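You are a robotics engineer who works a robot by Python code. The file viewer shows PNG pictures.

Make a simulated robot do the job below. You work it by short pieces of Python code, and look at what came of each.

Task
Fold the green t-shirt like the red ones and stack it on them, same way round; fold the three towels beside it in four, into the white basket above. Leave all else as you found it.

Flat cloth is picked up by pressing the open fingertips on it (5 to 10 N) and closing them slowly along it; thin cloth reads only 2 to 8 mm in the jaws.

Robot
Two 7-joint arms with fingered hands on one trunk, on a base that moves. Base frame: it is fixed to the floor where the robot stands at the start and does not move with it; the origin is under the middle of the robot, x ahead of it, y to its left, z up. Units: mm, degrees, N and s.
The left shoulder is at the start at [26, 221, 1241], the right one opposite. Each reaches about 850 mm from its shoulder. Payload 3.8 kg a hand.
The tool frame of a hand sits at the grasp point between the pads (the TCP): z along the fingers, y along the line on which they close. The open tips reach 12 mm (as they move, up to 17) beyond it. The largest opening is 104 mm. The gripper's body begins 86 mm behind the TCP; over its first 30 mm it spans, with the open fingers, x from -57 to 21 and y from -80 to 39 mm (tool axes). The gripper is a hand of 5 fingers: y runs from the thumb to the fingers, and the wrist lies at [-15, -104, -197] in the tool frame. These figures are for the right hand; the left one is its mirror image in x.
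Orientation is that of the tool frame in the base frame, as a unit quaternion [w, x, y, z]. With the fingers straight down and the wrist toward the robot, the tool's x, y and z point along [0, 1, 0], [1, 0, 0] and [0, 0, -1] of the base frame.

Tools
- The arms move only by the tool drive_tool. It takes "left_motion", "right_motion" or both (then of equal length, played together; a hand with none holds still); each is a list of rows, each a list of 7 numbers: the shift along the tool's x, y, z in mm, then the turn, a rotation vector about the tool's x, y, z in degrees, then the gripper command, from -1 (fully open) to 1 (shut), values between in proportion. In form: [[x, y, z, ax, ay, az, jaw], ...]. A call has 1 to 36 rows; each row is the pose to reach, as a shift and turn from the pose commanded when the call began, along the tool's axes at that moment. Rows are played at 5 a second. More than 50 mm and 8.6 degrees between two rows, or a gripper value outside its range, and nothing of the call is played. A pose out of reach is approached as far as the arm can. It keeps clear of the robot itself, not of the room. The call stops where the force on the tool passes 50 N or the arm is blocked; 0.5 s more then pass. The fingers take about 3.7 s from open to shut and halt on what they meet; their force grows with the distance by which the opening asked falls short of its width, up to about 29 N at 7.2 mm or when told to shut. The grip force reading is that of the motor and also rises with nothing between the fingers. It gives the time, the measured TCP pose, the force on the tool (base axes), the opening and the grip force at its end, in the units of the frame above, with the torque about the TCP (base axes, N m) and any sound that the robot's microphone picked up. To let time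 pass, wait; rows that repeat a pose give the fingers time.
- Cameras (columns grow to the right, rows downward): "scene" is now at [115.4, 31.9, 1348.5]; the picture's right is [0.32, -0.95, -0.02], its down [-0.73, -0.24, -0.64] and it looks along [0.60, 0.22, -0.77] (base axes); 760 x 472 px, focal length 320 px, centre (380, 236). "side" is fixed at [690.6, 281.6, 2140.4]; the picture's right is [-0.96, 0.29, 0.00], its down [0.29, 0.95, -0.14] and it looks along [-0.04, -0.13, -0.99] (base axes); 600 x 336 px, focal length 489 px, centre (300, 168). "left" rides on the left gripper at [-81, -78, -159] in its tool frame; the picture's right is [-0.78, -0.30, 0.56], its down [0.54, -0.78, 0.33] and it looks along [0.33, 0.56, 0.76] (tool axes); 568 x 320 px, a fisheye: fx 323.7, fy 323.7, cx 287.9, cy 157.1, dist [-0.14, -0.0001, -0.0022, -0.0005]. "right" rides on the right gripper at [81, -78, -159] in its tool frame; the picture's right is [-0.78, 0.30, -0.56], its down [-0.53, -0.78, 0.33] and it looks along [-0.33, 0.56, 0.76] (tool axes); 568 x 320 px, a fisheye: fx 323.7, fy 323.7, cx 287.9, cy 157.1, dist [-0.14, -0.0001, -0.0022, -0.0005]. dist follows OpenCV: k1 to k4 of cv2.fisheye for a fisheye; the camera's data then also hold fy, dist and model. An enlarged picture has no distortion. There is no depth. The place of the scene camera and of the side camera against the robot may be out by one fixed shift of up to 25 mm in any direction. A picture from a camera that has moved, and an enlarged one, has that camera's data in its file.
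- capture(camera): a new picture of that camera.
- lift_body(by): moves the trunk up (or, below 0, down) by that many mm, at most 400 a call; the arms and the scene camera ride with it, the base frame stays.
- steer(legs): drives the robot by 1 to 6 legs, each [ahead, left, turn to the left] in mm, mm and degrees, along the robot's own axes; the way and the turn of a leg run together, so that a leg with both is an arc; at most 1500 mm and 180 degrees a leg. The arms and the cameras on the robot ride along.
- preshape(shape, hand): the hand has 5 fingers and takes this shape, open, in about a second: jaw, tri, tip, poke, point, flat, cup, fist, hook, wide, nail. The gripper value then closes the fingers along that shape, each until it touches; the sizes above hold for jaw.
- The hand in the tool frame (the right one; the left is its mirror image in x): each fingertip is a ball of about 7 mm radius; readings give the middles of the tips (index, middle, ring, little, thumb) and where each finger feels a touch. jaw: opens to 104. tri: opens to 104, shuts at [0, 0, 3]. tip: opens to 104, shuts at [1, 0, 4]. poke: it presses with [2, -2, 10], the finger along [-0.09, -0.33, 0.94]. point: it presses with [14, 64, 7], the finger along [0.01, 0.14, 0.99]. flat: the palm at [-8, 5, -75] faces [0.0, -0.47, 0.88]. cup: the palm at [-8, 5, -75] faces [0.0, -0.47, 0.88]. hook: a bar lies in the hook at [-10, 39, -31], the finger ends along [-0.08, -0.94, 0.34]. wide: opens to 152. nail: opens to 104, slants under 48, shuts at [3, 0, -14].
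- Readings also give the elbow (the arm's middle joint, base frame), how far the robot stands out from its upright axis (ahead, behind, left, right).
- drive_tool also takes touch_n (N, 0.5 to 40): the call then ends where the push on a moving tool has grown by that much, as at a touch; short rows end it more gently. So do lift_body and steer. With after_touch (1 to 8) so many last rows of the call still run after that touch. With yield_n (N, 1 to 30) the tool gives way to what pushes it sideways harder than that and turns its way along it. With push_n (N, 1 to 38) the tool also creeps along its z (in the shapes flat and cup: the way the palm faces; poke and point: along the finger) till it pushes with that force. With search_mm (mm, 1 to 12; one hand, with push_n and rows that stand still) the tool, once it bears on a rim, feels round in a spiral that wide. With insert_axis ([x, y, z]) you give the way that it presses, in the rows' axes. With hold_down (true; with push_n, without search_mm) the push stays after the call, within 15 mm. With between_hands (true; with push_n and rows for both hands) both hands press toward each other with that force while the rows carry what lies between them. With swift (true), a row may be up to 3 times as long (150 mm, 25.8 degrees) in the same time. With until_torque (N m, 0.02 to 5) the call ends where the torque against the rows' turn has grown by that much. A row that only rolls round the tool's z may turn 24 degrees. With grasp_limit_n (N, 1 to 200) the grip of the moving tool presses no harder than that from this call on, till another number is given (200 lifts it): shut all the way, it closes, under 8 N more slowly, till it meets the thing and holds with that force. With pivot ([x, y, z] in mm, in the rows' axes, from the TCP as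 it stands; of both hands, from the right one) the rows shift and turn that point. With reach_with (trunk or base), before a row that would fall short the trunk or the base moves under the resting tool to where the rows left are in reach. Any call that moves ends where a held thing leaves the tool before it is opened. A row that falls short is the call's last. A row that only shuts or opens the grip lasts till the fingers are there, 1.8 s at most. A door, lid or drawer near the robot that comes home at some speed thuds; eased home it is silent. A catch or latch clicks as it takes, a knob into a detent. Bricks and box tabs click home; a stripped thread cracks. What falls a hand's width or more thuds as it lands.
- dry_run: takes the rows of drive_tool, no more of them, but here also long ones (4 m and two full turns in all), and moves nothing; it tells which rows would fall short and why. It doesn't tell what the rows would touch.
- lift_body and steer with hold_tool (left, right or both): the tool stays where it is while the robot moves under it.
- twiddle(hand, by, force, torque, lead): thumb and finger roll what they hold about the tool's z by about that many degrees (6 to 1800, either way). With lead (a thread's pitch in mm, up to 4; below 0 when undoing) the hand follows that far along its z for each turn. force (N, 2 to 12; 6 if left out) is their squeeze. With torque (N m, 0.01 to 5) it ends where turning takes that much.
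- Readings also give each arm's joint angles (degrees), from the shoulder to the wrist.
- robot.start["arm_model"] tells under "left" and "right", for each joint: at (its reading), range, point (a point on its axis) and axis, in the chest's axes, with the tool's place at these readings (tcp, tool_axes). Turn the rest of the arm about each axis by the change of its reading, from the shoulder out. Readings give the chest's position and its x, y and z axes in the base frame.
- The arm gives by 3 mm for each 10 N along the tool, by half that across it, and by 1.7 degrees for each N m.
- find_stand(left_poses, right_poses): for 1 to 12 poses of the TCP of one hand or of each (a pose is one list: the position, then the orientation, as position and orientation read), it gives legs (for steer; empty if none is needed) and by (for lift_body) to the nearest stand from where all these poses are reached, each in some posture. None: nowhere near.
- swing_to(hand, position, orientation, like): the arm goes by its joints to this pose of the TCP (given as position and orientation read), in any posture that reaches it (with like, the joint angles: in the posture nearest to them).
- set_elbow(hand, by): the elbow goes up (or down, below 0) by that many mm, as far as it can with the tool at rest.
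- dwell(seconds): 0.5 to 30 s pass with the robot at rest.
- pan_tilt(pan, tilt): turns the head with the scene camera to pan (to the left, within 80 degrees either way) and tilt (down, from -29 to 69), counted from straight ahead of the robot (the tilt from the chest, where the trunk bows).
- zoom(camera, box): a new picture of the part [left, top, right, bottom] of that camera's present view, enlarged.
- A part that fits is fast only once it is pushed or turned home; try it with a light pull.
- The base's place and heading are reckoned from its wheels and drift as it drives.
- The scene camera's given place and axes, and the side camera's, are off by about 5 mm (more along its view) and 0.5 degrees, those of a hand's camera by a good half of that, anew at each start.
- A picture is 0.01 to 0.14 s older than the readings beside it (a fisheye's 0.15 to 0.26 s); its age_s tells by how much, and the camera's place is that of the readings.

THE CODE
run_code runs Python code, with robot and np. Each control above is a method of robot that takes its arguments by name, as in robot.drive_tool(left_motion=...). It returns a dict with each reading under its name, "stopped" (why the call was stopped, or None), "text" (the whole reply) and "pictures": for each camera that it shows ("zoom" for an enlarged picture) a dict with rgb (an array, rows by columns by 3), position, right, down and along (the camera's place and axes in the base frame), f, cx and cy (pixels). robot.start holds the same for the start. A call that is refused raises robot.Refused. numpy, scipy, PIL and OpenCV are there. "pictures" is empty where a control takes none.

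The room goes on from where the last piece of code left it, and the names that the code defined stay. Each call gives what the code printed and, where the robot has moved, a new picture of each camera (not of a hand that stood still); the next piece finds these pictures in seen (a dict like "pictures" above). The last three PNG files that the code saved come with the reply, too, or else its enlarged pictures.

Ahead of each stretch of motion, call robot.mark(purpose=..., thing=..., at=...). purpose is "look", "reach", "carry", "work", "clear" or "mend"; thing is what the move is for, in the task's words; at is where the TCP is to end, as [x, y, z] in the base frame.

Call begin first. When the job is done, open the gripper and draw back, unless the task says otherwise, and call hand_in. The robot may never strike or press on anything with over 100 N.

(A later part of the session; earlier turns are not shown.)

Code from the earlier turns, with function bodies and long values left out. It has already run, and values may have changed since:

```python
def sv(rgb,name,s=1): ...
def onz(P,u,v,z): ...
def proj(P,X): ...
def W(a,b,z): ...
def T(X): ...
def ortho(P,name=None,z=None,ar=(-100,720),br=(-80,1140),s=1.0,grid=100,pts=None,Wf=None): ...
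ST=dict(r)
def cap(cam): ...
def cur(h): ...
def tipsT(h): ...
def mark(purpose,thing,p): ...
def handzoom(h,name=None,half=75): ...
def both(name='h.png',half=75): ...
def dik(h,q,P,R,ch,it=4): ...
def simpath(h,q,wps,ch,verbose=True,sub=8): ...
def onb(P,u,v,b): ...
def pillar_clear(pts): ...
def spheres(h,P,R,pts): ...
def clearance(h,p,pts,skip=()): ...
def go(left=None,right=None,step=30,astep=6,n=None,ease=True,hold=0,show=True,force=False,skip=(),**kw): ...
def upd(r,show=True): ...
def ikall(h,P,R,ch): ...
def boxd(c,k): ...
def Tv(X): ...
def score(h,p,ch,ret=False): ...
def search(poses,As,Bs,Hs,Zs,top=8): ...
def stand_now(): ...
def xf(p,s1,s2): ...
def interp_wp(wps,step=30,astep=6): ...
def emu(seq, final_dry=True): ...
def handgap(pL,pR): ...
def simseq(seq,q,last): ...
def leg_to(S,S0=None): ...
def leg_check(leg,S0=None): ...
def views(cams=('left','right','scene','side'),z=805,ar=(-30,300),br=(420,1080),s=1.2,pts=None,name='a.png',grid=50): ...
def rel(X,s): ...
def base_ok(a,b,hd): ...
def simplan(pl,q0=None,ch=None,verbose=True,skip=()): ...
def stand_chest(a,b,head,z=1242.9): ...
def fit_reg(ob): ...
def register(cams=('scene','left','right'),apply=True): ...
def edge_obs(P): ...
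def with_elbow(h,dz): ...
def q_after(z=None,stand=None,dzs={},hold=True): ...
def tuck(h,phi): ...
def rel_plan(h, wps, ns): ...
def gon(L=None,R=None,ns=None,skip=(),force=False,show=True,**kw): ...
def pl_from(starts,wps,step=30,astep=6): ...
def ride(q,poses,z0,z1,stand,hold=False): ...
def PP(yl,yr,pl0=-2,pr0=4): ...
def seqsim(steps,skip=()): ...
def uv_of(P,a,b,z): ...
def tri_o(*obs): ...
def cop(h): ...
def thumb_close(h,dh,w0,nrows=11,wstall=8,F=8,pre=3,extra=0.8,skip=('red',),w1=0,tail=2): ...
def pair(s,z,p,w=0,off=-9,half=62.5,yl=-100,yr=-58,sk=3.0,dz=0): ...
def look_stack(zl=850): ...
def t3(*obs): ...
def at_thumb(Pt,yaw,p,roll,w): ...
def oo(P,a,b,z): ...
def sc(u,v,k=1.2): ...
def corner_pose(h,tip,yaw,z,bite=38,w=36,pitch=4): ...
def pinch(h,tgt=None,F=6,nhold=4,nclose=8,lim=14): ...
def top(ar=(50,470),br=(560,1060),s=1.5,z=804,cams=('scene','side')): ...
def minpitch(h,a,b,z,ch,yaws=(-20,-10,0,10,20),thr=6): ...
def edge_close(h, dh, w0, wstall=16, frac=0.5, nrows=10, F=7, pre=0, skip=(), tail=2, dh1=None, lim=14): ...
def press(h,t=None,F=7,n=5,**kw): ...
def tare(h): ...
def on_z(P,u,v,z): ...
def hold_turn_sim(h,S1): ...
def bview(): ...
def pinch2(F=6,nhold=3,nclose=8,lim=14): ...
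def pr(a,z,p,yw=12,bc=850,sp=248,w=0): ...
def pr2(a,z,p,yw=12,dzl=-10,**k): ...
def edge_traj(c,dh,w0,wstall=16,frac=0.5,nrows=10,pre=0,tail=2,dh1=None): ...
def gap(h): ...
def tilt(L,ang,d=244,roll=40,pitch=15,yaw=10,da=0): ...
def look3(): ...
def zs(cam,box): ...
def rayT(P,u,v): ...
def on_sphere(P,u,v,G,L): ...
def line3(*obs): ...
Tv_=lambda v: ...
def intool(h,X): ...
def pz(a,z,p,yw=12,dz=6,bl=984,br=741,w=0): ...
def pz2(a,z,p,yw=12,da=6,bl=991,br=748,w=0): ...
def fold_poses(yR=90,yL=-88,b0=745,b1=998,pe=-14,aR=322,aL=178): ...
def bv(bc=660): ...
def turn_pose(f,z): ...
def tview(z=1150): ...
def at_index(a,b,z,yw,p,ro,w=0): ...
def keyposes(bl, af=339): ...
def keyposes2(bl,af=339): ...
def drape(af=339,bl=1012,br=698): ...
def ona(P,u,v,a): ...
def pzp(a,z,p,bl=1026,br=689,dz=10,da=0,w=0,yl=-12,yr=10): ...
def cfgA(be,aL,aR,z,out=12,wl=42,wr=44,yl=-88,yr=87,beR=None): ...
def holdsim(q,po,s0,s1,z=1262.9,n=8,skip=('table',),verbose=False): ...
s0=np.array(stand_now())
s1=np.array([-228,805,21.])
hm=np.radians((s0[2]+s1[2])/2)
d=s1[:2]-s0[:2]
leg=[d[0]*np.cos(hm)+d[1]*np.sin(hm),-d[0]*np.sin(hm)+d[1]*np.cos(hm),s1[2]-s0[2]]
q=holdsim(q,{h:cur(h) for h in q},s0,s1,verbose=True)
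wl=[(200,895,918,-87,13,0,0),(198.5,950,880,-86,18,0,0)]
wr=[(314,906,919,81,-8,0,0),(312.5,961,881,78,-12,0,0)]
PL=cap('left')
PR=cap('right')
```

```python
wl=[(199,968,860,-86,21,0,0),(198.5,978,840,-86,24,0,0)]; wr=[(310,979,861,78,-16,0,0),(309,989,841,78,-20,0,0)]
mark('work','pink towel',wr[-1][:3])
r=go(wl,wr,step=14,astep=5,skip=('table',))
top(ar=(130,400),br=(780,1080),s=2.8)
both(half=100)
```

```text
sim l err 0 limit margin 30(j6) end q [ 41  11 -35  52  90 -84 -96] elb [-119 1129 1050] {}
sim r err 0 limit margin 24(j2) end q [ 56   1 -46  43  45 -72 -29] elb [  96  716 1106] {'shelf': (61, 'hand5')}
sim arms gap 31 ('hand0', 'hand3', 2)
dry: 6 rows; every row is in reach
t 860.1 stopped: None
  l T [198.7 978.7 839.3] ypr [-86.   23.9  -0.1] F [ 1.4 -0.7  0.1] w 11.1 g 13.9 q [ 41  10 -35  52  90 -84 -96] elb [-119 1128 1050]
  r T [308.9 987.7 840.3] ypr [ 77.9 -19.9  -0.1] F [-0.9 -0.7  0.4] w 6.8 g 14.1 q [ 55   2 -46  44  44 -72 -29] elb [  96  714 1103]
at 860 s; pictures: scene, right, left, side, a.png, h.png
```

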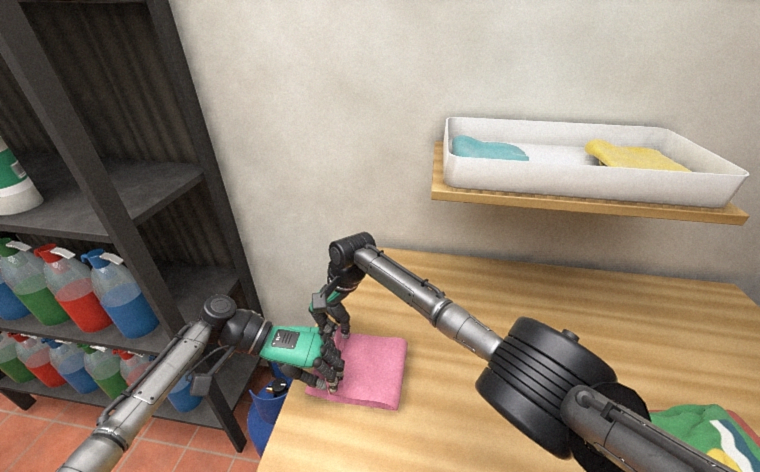

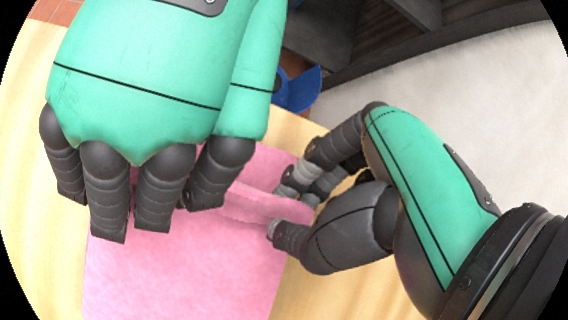

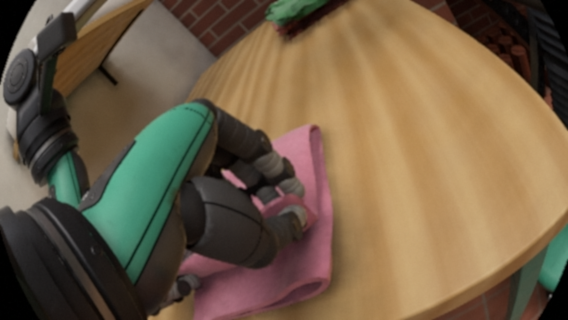

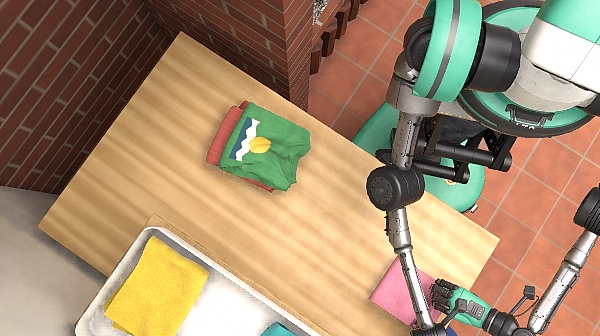

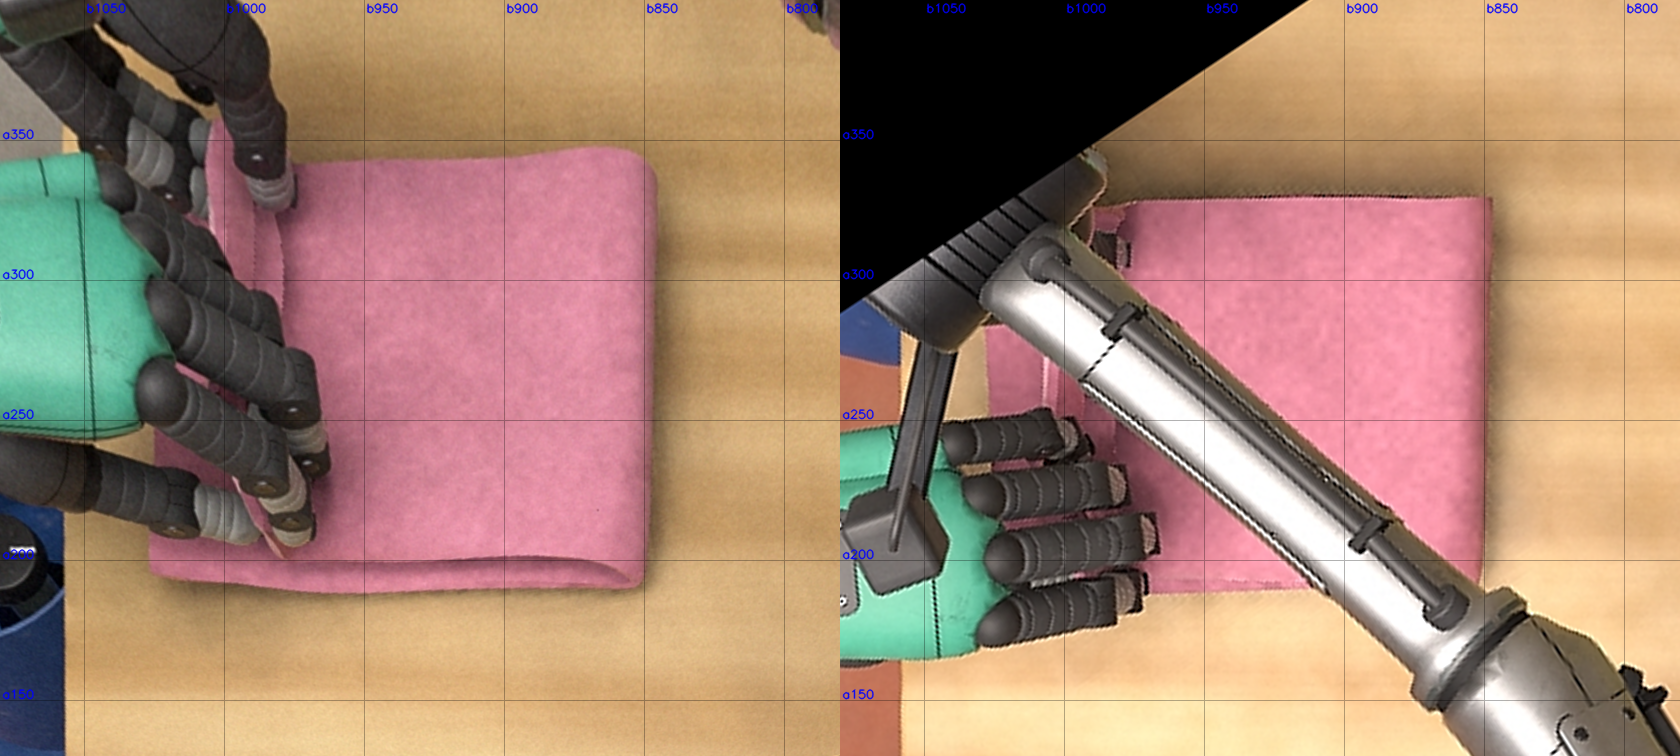

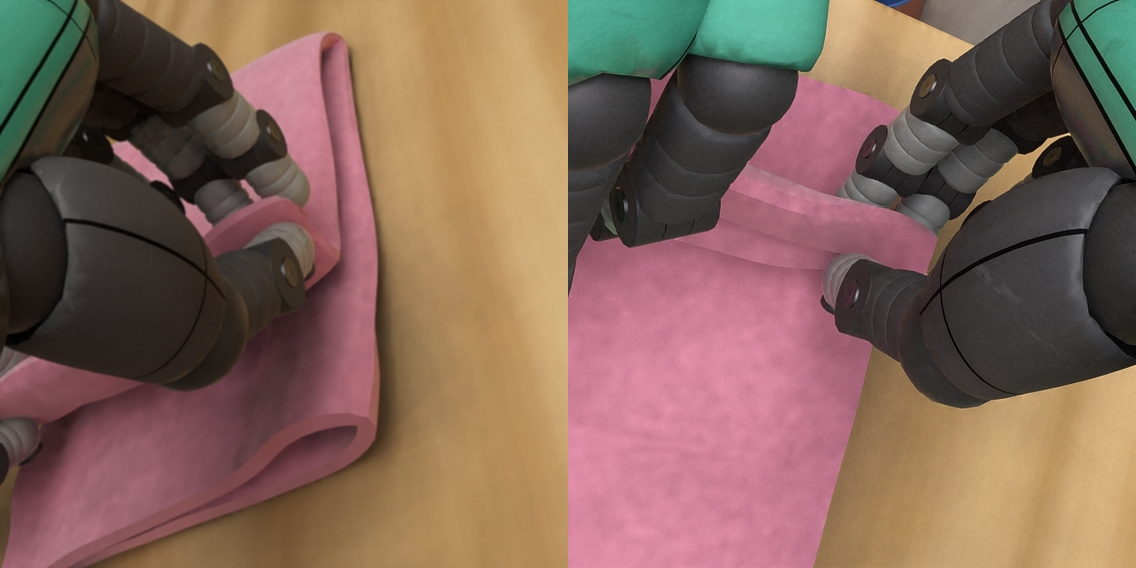

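```python
wl=[(198,980,842,-86,24,0,22),(197,992,854,-86,24,0,44)]; wr=[(309,990,843,78,-20,0,22),(310,1002,855,78,-19,0,44)]
mark('clear','pink towel',wr[-1][:3])
r=gon(wl,wr,[2,4],skip=('table',))
top(ar=(130,400),br=(780,1080),s=2.8)
both(half=100)
```

```text
sim l err 0 limit margin 28(j6) end q [ 41  12 -34  54  91 -86 -95] elb [-123 1138 1052] {}
sim r err 0 limit margin 22(j2) end q [ 57   0 -46  42  44 -72 -29] elb [  97  723 1112] {}
sim arms gap 32 ('hand0', 'hand3', 0)
dry: 6 rows; every row is in reach
t 861.8 stopped: None
  l T [197.2 992.4 853.9] ypr [-86.   23.9  -0.1] F [ 0.1 -0.1  0.1] w 43.2 g 0.0 q [ 41  12 -34  54  91 -86 -95] elb [-123 1138 1052]
  r T [ 311.1 1002.3  855.6] ypr [ 77.9 -19.3   0.1] F [ 0.2 -0.7  0.2] w 41.9 g 0.1 q [ 58  -1 -46  41  44 -72 -29] elb [  98  727 1115]
at 862 s; pictures: scene, right, left, side, a.png, h.png
```

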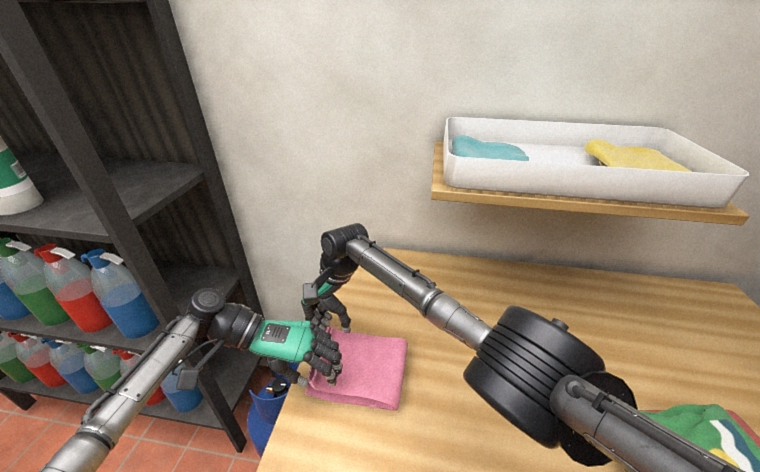

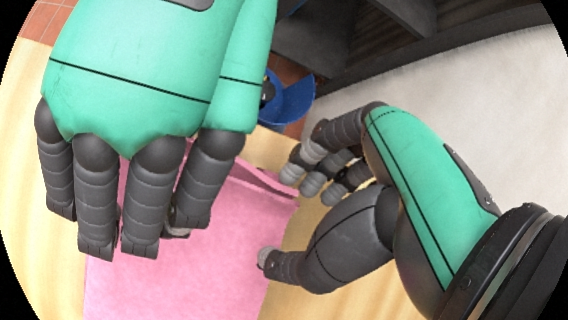

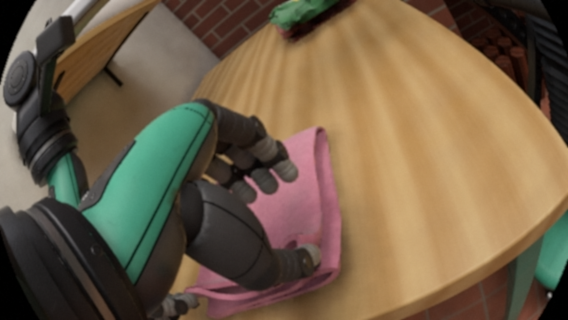

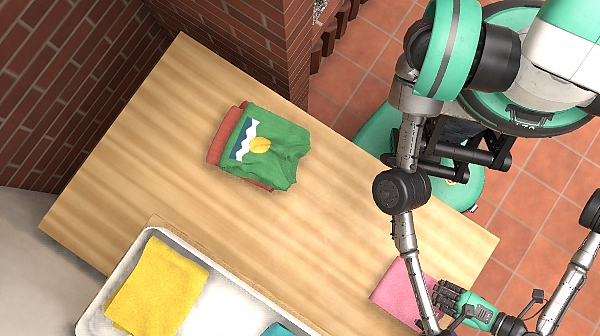

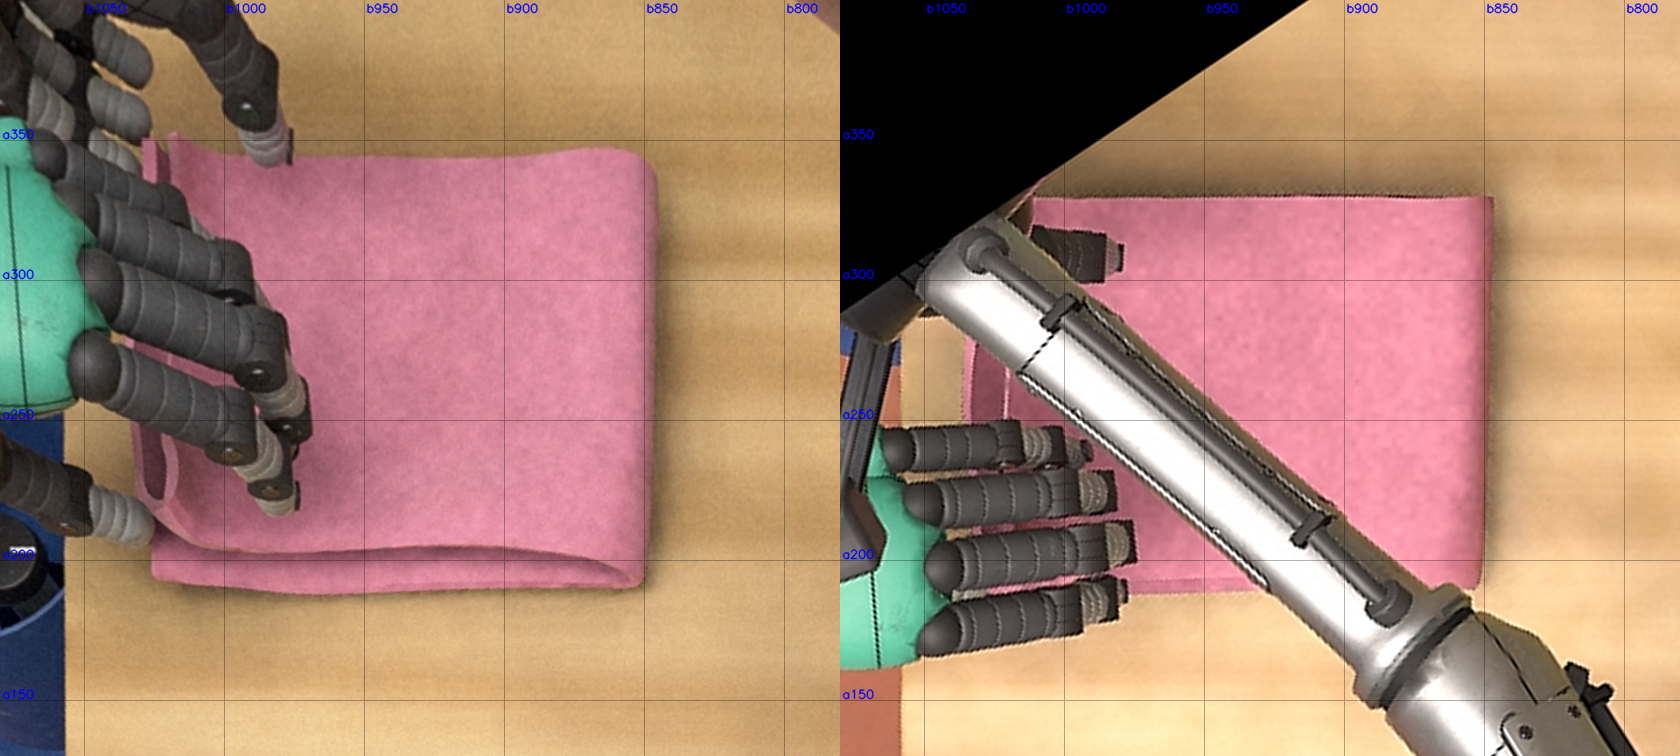

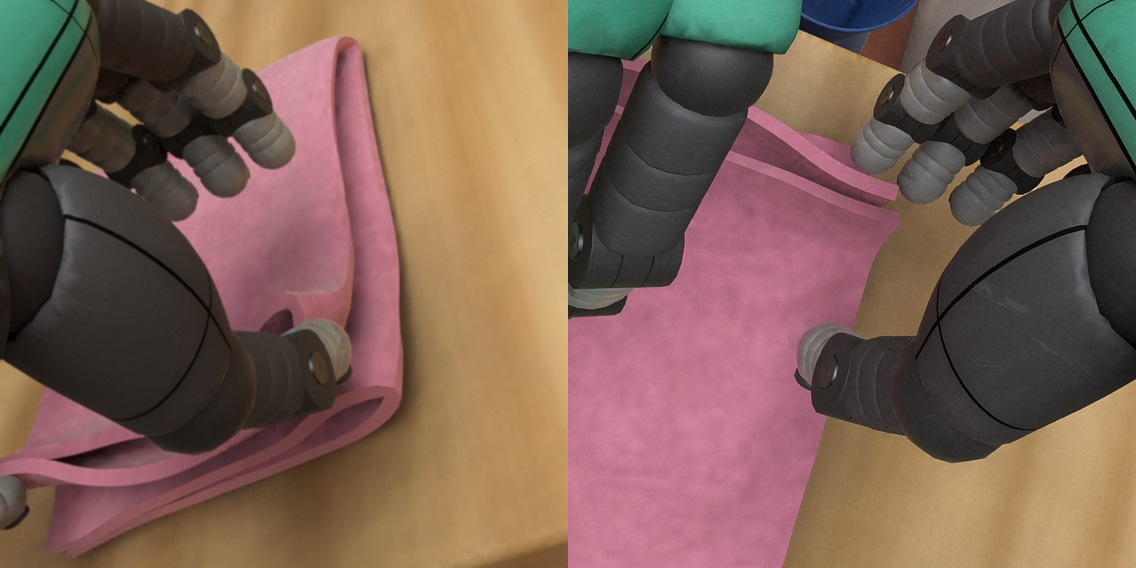

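```python
wl=[(196,1016,862,-86,23,0,44),(192,1040,900,-78,18,0,40),(170,1090,935,-55,10,0,36),(150,1120,945,-40,5,0,34)]
wr=[(311,1022,864,78,-12,0,44),(308,1010,902,79,-6,0,44),(285,930,905,84,3,0,44),(262,872,880,87,10,0,44)]
mark('clear','pink towel',wr[-1][:3])
r=go(wl,wr,step=24,astep=6,skip=('table',))
top(ar=(130,400),br=(780,1080),s=2.8)
sv(handzoom('right',half=100)['rgb'],'h.png')
```

```text
sim l err 0 limit margin 26(j6) end q [ 24  41 -24 105  70 -70 -33] elb [-254 1231 1060] {}
sim r err 0 limit margin 22(j2) end q [ 22  33 -25  94  70 -64 -47] elb [  27  513 1033] {'shelf': (55, 'hand5'), 'basket': (66, 'hand5'), 'bskL': (66, 'hand5')}
sim arms gap 35 ('hand0', 'hand3', 0)
dry: 12 rows; every row is in reach
t 865.4 stopped: None
  l T [ 149.9 1120.3  944.6] ypr [-40.    5.7  -0.2] F [-0.1 -0.1  0. ] w 35.1 g 0.1 q [ 24  41 -24 105  70 -70 -34] elb [-256 1231 1061]
  r T [261.5 873.1 879.1] ypr [86.9 10.  -0.2] F [ 0.5 -0.5  0.6] w 42.4 g 0.1 q [ 22  32 -25  94  70 -63 -47] elb [  27  514 1032]
at 865 s; pictures: scene, right, left, side, a.png, h.png
```

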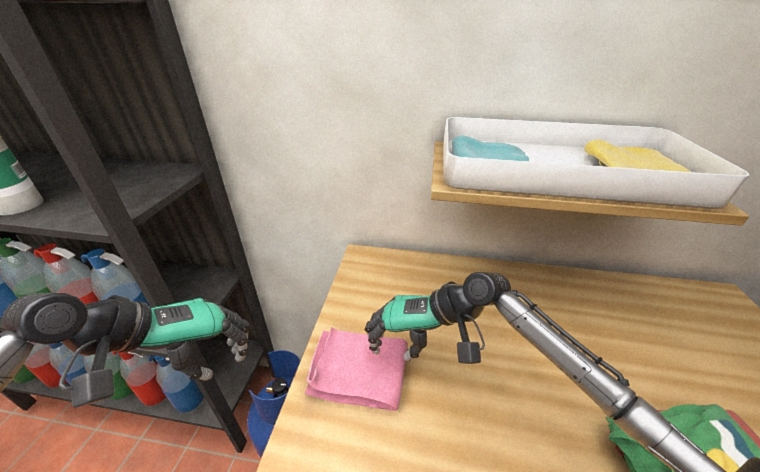

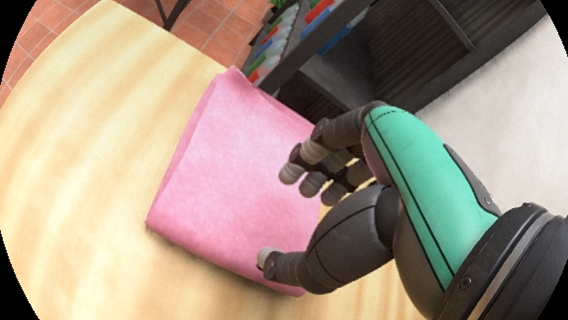

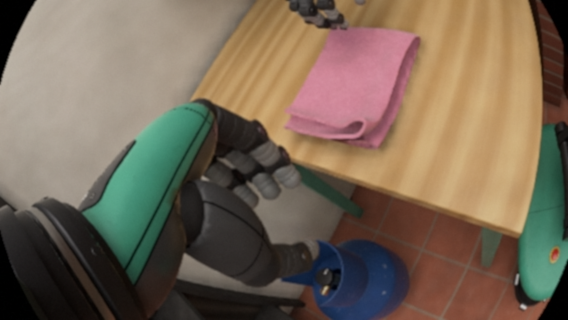

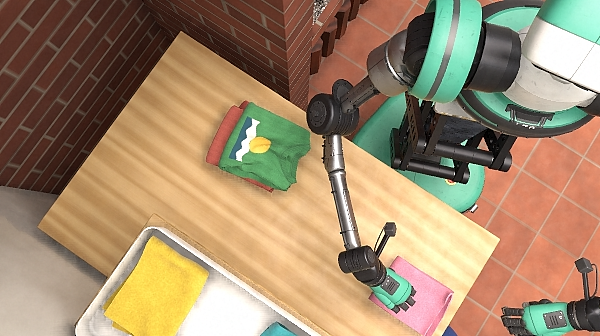

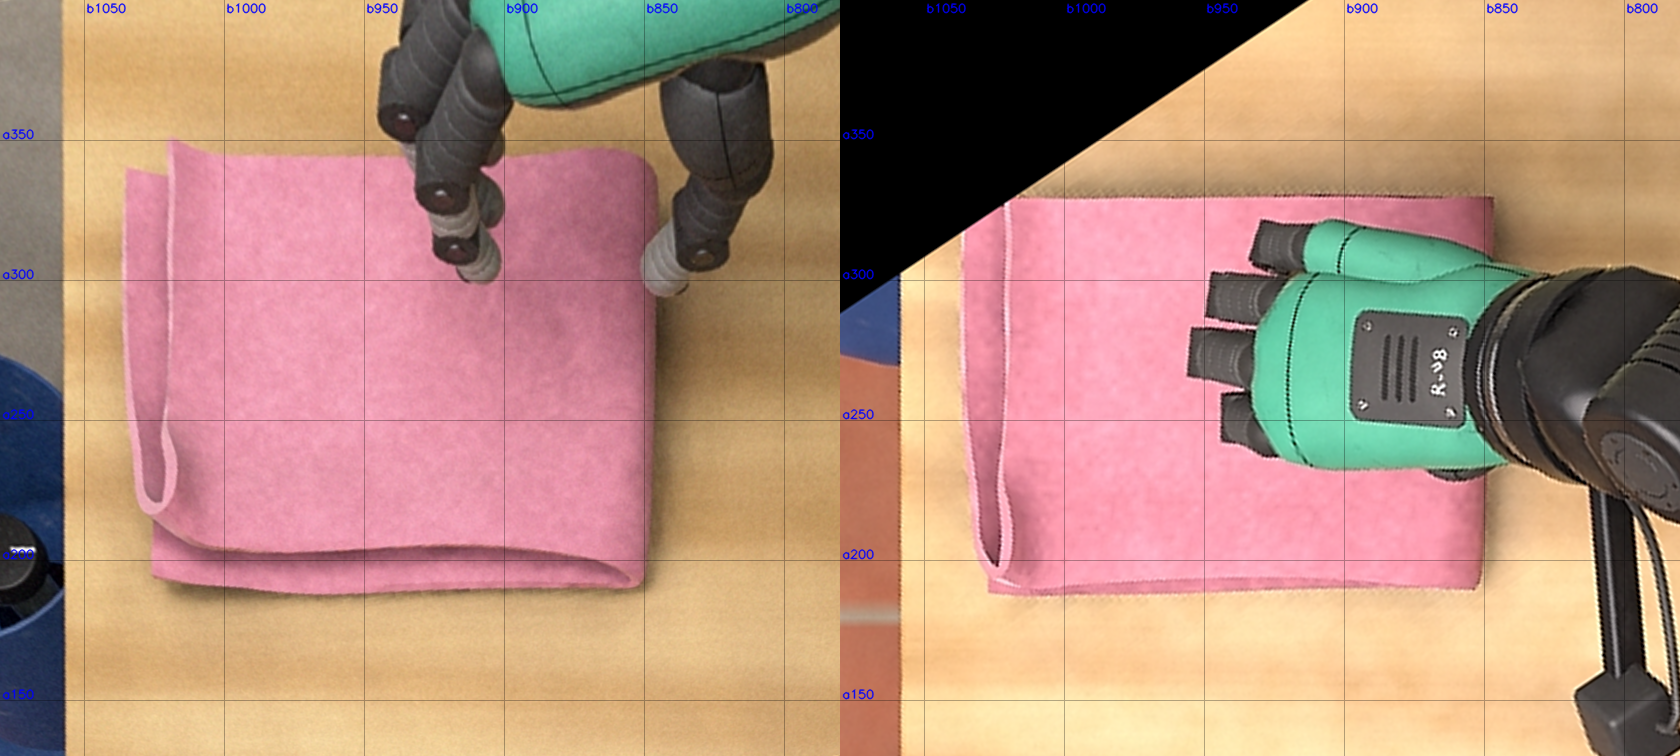

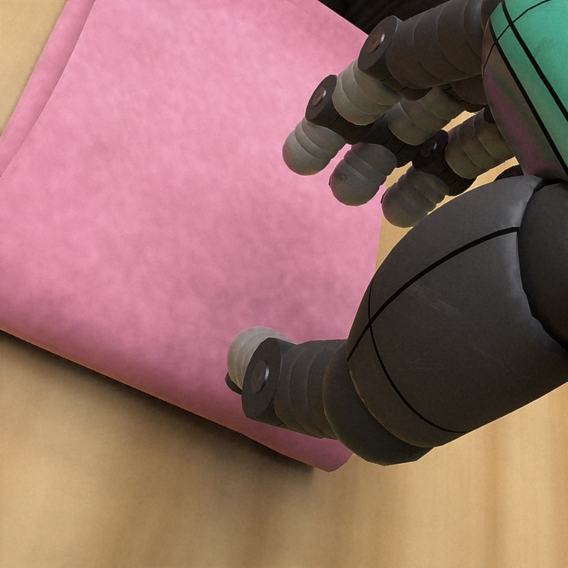

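```python
ims=[]
for c in ('scene','side'):
    P=cap(c); uv=proj(P,np.array([W(a,b,1150) for a in (410,690) for b in (330,830)]))
    Z=zs(c,[uv[:,0].min(),uv[:,1].min()-10,uv[:,0].max(),uv[:,1].max()+10]); ims.append(ortho(Z,None,z=1150,ar=(400,700),br=(330,830),s=1.9,grid=50))
    if c=='scene': sv(Z['rgb'],'h.png',2)
sv(np.hstack(ims),'a.png')
```

```text
at 865 s; pictures: h.png, a.png
```

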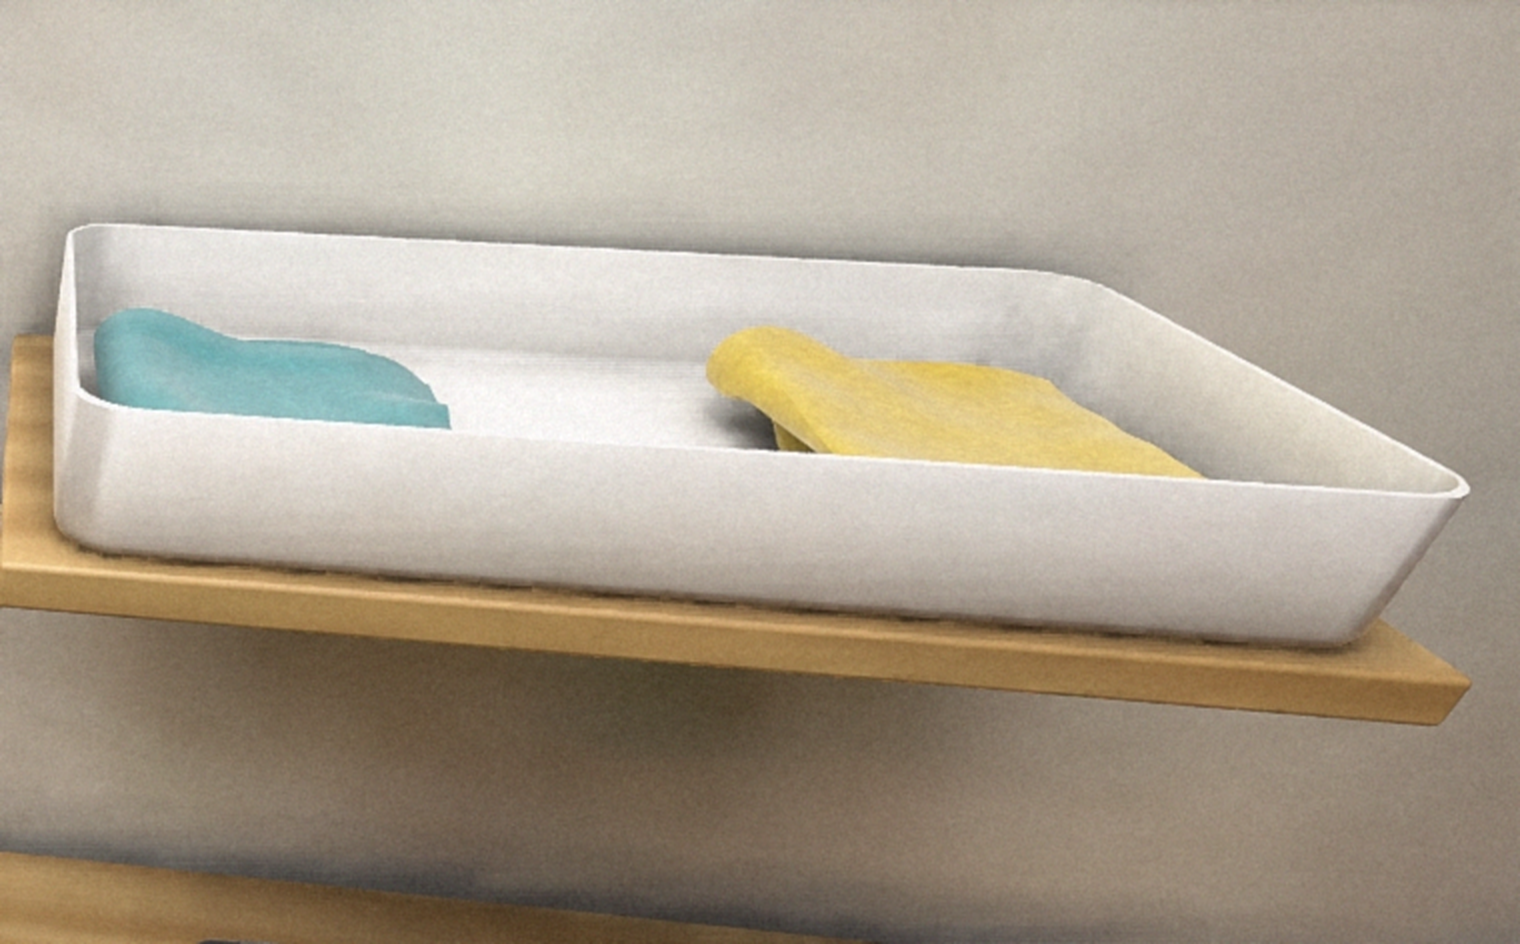

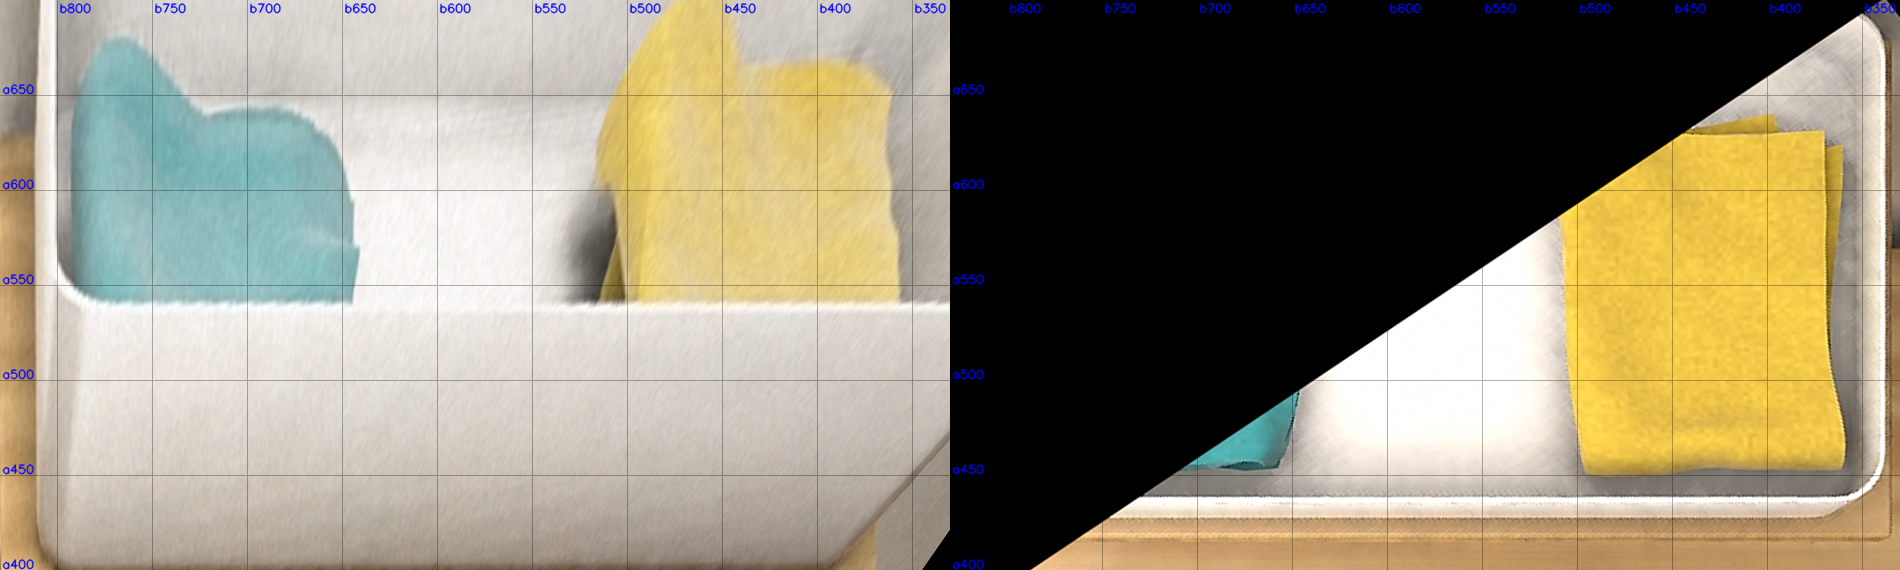

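```python
PR=cap('right')
for u,v in [(147,222),(200,256),(250,281),(298,296)]: print([np.round(T(onz(PR,u,v,z)),1) for z in (806,812)])
print(T(onz(PR,303,293,818)))
bc=594
q,po=seqsim([('move',None,[(260,868,822,88,12.4,0,44)],('table',)),
 ('move',None,[(260,900,900,86,8,0,0),(262,915,1010,70,8,0,0),(290,800,1150,35,14,0,0),(335,650,1260,8,20,0,0),(348,bc,1275,0,20,0,0)],('table',)),
 ('move',None,[(410,bc,1252,0,14,0,0),(470,bc,1236,0,10,0,0),(530,bc,1218,0,10,0,0),(585,bc,1195,0,12,0,0),(614,bc,1172,0,14,0,0)],('table',))])
for p in [(614,bc,1172,0,pp,0,0) for pp in (0,5,10,15,20,25)]: print(p,score('right',p,stand_chest(*stand_now(),z=1263),True))
```

```text
[array([195.2, 856.7, 806. ]), array([194.6, 854.3, 812. ])]
[array([242.1, 852. , 806. ]), array([240.2, 849.8, 812. ])]
[array([287.5, 849.3, 806. ]), array([284.4, 847.2, 812. ])]
[array([336.4, 851.4, 806. ]), array([332. , 849.2, 812. ])]
[332.1 851.2 818. ]
-- move 
sim r err 0 limit margin 49(j4) end q [ 18  30 -26  86  74 -58 -59] elb [  13  520 1021] {}
sim l err 0 limit margin 39(j4) end q [ 24  41 -24 105  71 -70 -34] elb [-256 1230 1061] {}
-- move 
sim r err 0 limit margin 9(j6) end q [  41   52    9  122   36 -106   29] elb [  80  439 1145] {}
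sim l err 0 limit margin 39(j4) end q [ 24  41 -24 105  71 -70 -34] elb [-256 1230 1061] {}
-- move 
sim r err 0 limit margin 9(j6) end q [ 77  34 -20  43  24 -64   7] elb [ 157  554 1224] {'shelf': (67, 'hand0'), 'basket': (67, 'hand3'), 'wall': (18, 'hand0'), 'bskF': (18, 'hand0')}
sim l err 0 limit margin 39(j4) end q [ 24  41 -24 105  71 -70 -34] elb [-256 1230 1061] {}
(614, 594, 1172, 0, 0, 0, 0) (-99, None)
(614, 594, 1172, 0, 5, 0, 0) (-99, None)
(614, 594, 1172, 0, 10, 0, 0) (np.float64(14.053970718428387), {'q': array([ 83,  21,  13,  32,  -6, -66,  -5]), 'el': array([ 164,  603, 1247]), 'cl': 98, 'self': 118, 'phi': -10})
(614, 594, 1172, 0, 15, 0, 0) (np.float64(22.954455745248122), {'q': array([ 75,  20,  15,  45,  -5, -66,  -6]), 'el': array([ 160,  608, 1208]), 'cl': 82, 'self': 116, 'phi': -10})
(614, 594, 1172, 0, 20, 0, 0) (np.float64(23.086053245784), {'q': array([ 69,  18,  17,  53,  -4, -64,  -7]), 'el': array([ 153,  612, 1180]), 'cl': 69, 'self': 113, 'phi': -10})
(614, 594, 1172, 0, 25, 0, 0) (np.float64(17.88363934347596), {'q': array([ 64,  17,  19,  60,  -3, -61,  -8]), 'el': array([ 145,  614, 1156]), 'cl': 53, 'self': 109, 'phi': -10})
at 865 s; pictures: none, as the robot has not moved
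```

```python
mark('reach','pink towel',(263,866,824))
r=go(None,[(263,866,823,89,12.4,0,44)],step=16,skip=('table',))
sv(handzoom('right',half=80)['rgb'],'h.png')
P=cap('scene'); u,v=proj(P,W(262,880,815)); sv(zs('scene',[u-45,v-40,u+45,v+40])['rgb'],'a.png')
print(tipsT('right'))
```

```text
sim r err 0 limit margin 50(j4) end q [ 19  30 -25  85  75 -59 -61] elb [  15  522 1022] {}
dry: 6 rows; every row is in reach
t 867.1 stopped: None
  l T [ 149.6 1120.3  944.7] ypr [-40.    5.7  -0.2] F [-0.1 -0.1  0.2] w 35.1 g 0.1 q [ 24  41 -24 105  70 -70 -34] elb [-256 1231 1061]
  r T [262.4 866.2 823.6] ypr [89.  12.5 -0.1] F [ 1.1 -0.1  1.4] w 42.7 g 0.1 q [ 19  30 -25  85  75 -59 -61] elb [  15  521 1022]
[[257.  896.1 826.5]
 [273.9 894.8 826.1]
 [291.  895.  830.3]
 [305.  894.4 842. ]
 [262.2 838.2 813.2]]
at 867 s; pictures: scene, right, side, h.png, a.png
```

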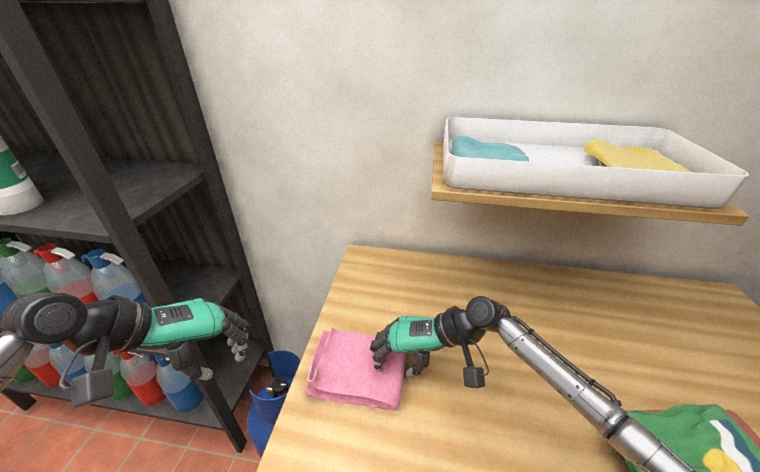

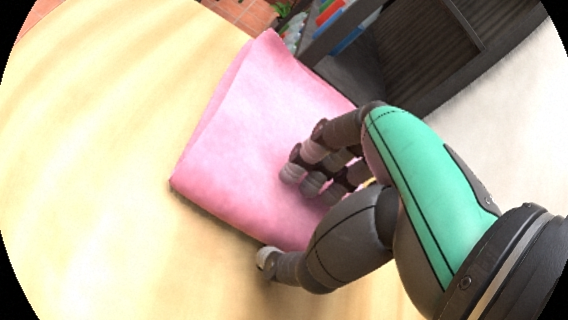

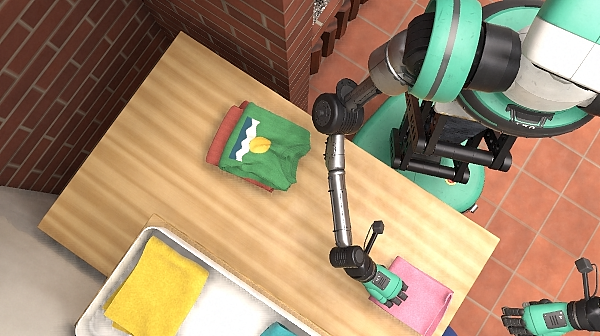

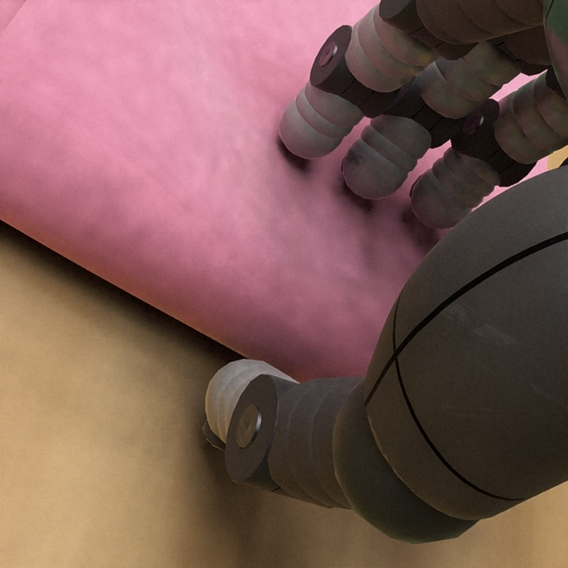

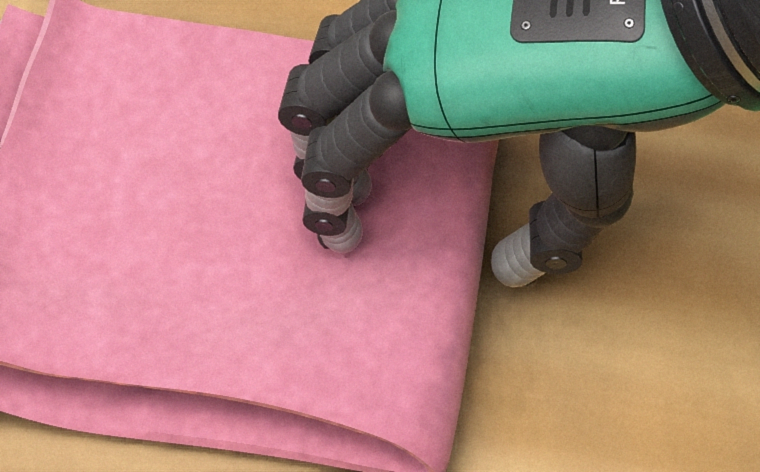

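```python
mark('reach','pink towel',(262,868,818))
r=edge_close('right',12.5,44,wstall=16,frac=.6,F=7,pre=2,skip=('table',))
sv(handzoom('right',half=80)['rgb'],'h.png')
P=cap('scene'); u,v=proj(P,W(262,920,815)); sv(zs('scene',[u-60,v-50,u+60,v+50])['rgb'],'a.png',1.3)
print(tipsT('right'))
```

```text
[[262.4 866.2 823.6  89.   12.4  -0.1  44. ]
 [262.4 868.4 823.4  89.   23.3  -0.1  17.6]
 [262.4 868.5 823.4  89.   24.6  -0.1   0. ]]
sim r err 0 limit margin 50(j2) end q [ 15  27 -19  81  89 -58 -77] elb [  -4  524 1011] {}
t 870.0 stopped: None
  l T [ 149.1 1119.7  944.6] ypr [-40.    5.7  -0.2] F [-0.2 -0.2 -0.1] w 35.1 g 0.1 q [ 24  41 -24 105  70 -70 -34] elb [-256 1231 1061]
  r T [263.3 871.4 818.7] ypr [89.4 25.2 -0.2] F [ 1.3 -1.2  7.7] w 18.6 g 14.2 q [ 15  26 -19  79  89 -58 -78] elb [  -3  529 1010]
[[257.1 888.5 822.4]
 [274.4 888.1 823.4]
 [290.3 884.6 824.1]
 [306.3 878.  835.5]
 [262.  865.6 816.4]]
at 870 s; pictures: scene, right, side, h.png, a.png
```

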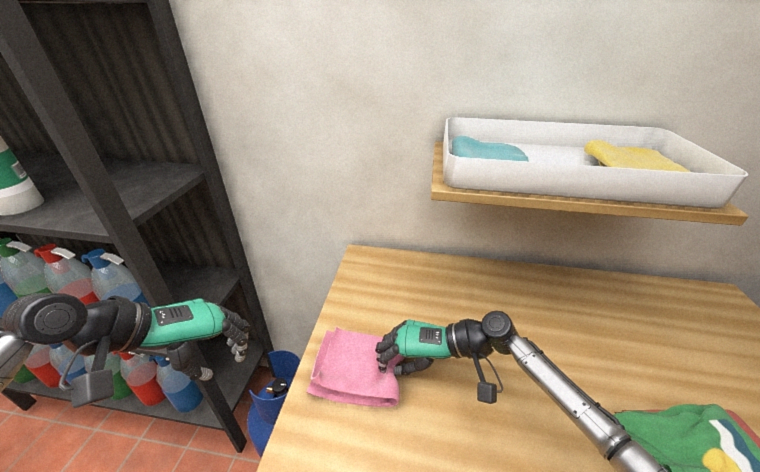

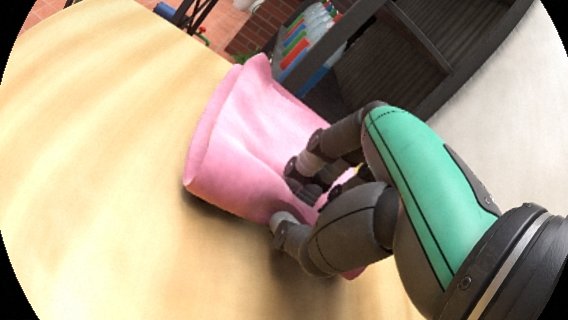

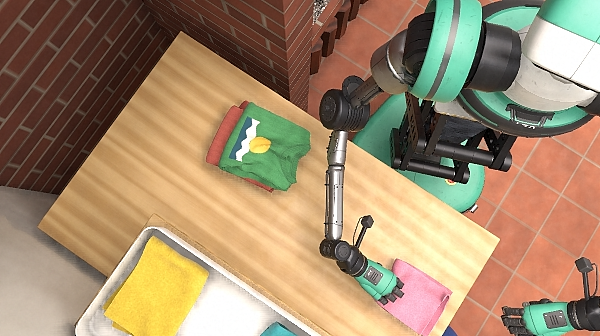

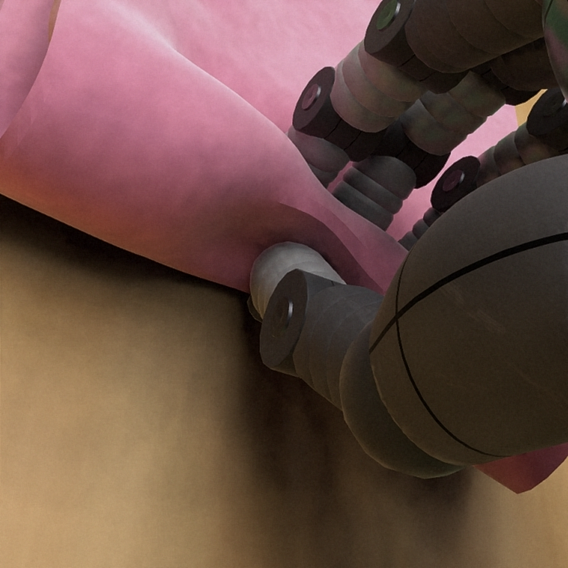

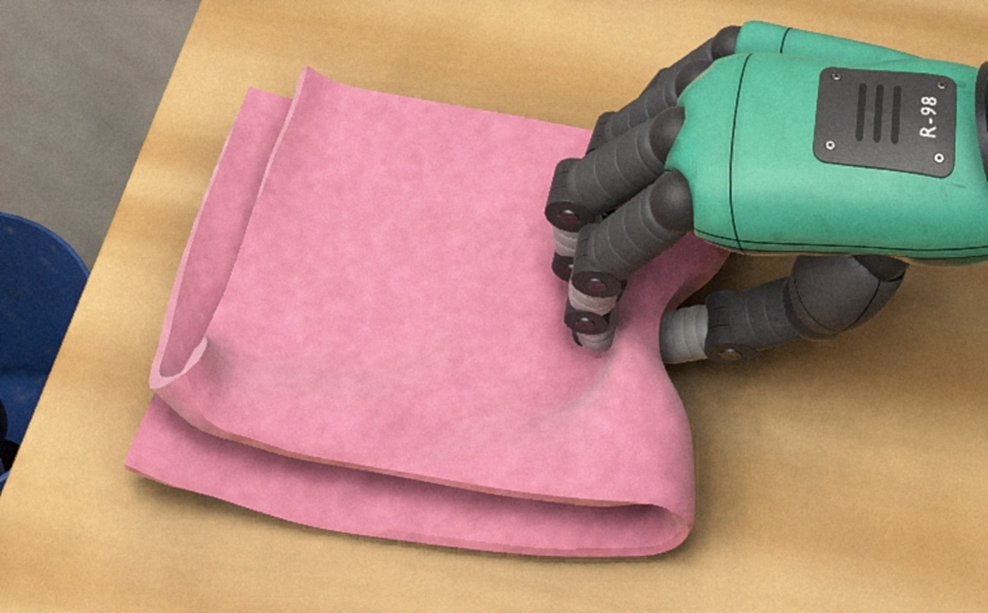

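```python
mark('carry','pink towel',(268,915,1030))
r=go(None,[(263,876,850,89,18,0,0),(263,905,930,84,8,0,0),(268,915,1030,66,6,0,0)],step=22,astep=6,skip=('table',))
P=cap('scene'); u,v=proj(P,W(268,915,940)); sv(zs('scene',[u-90,v-80,u+90,v+80])['rgb'],'a.png',1.3)
P=cap('left'); u,v=proj(P,W(268,915,940)); print(u,v); sv(zs('left',[u-110,v-100,u+110,v+100])['rgb'],'h.png',1.3)
```

```text
sim r err 0 limit margin 34(j4) end q [ 37  30 -29 109  50 -78  -3] elb [  76  548 1062] {}
dry: 12 rows; every row is in reach
t 872.9 stopped: None
  l T [ 149.7 1120.   944.3] ypr [-40.    5.7  -0.2] F [-0.2 -0.1  0.1] w 35.1 g 0.0 q [ 24  41 -24 105  70 -70 -34] elb [-256 1231 1061]
  r T [ 268.3  915.6 1028.4] ypr [65.7  5.4  0. ] F [ 0.1 -1.  -0.4] w 11.9 g 14.3 q [ 36  29 -28 109  49 -79  -3] elb [  76  551 1060]
302.7562183314072 1.1473040154153864
at 874 s; pictures: scene, right, side, a.png, h.png
```

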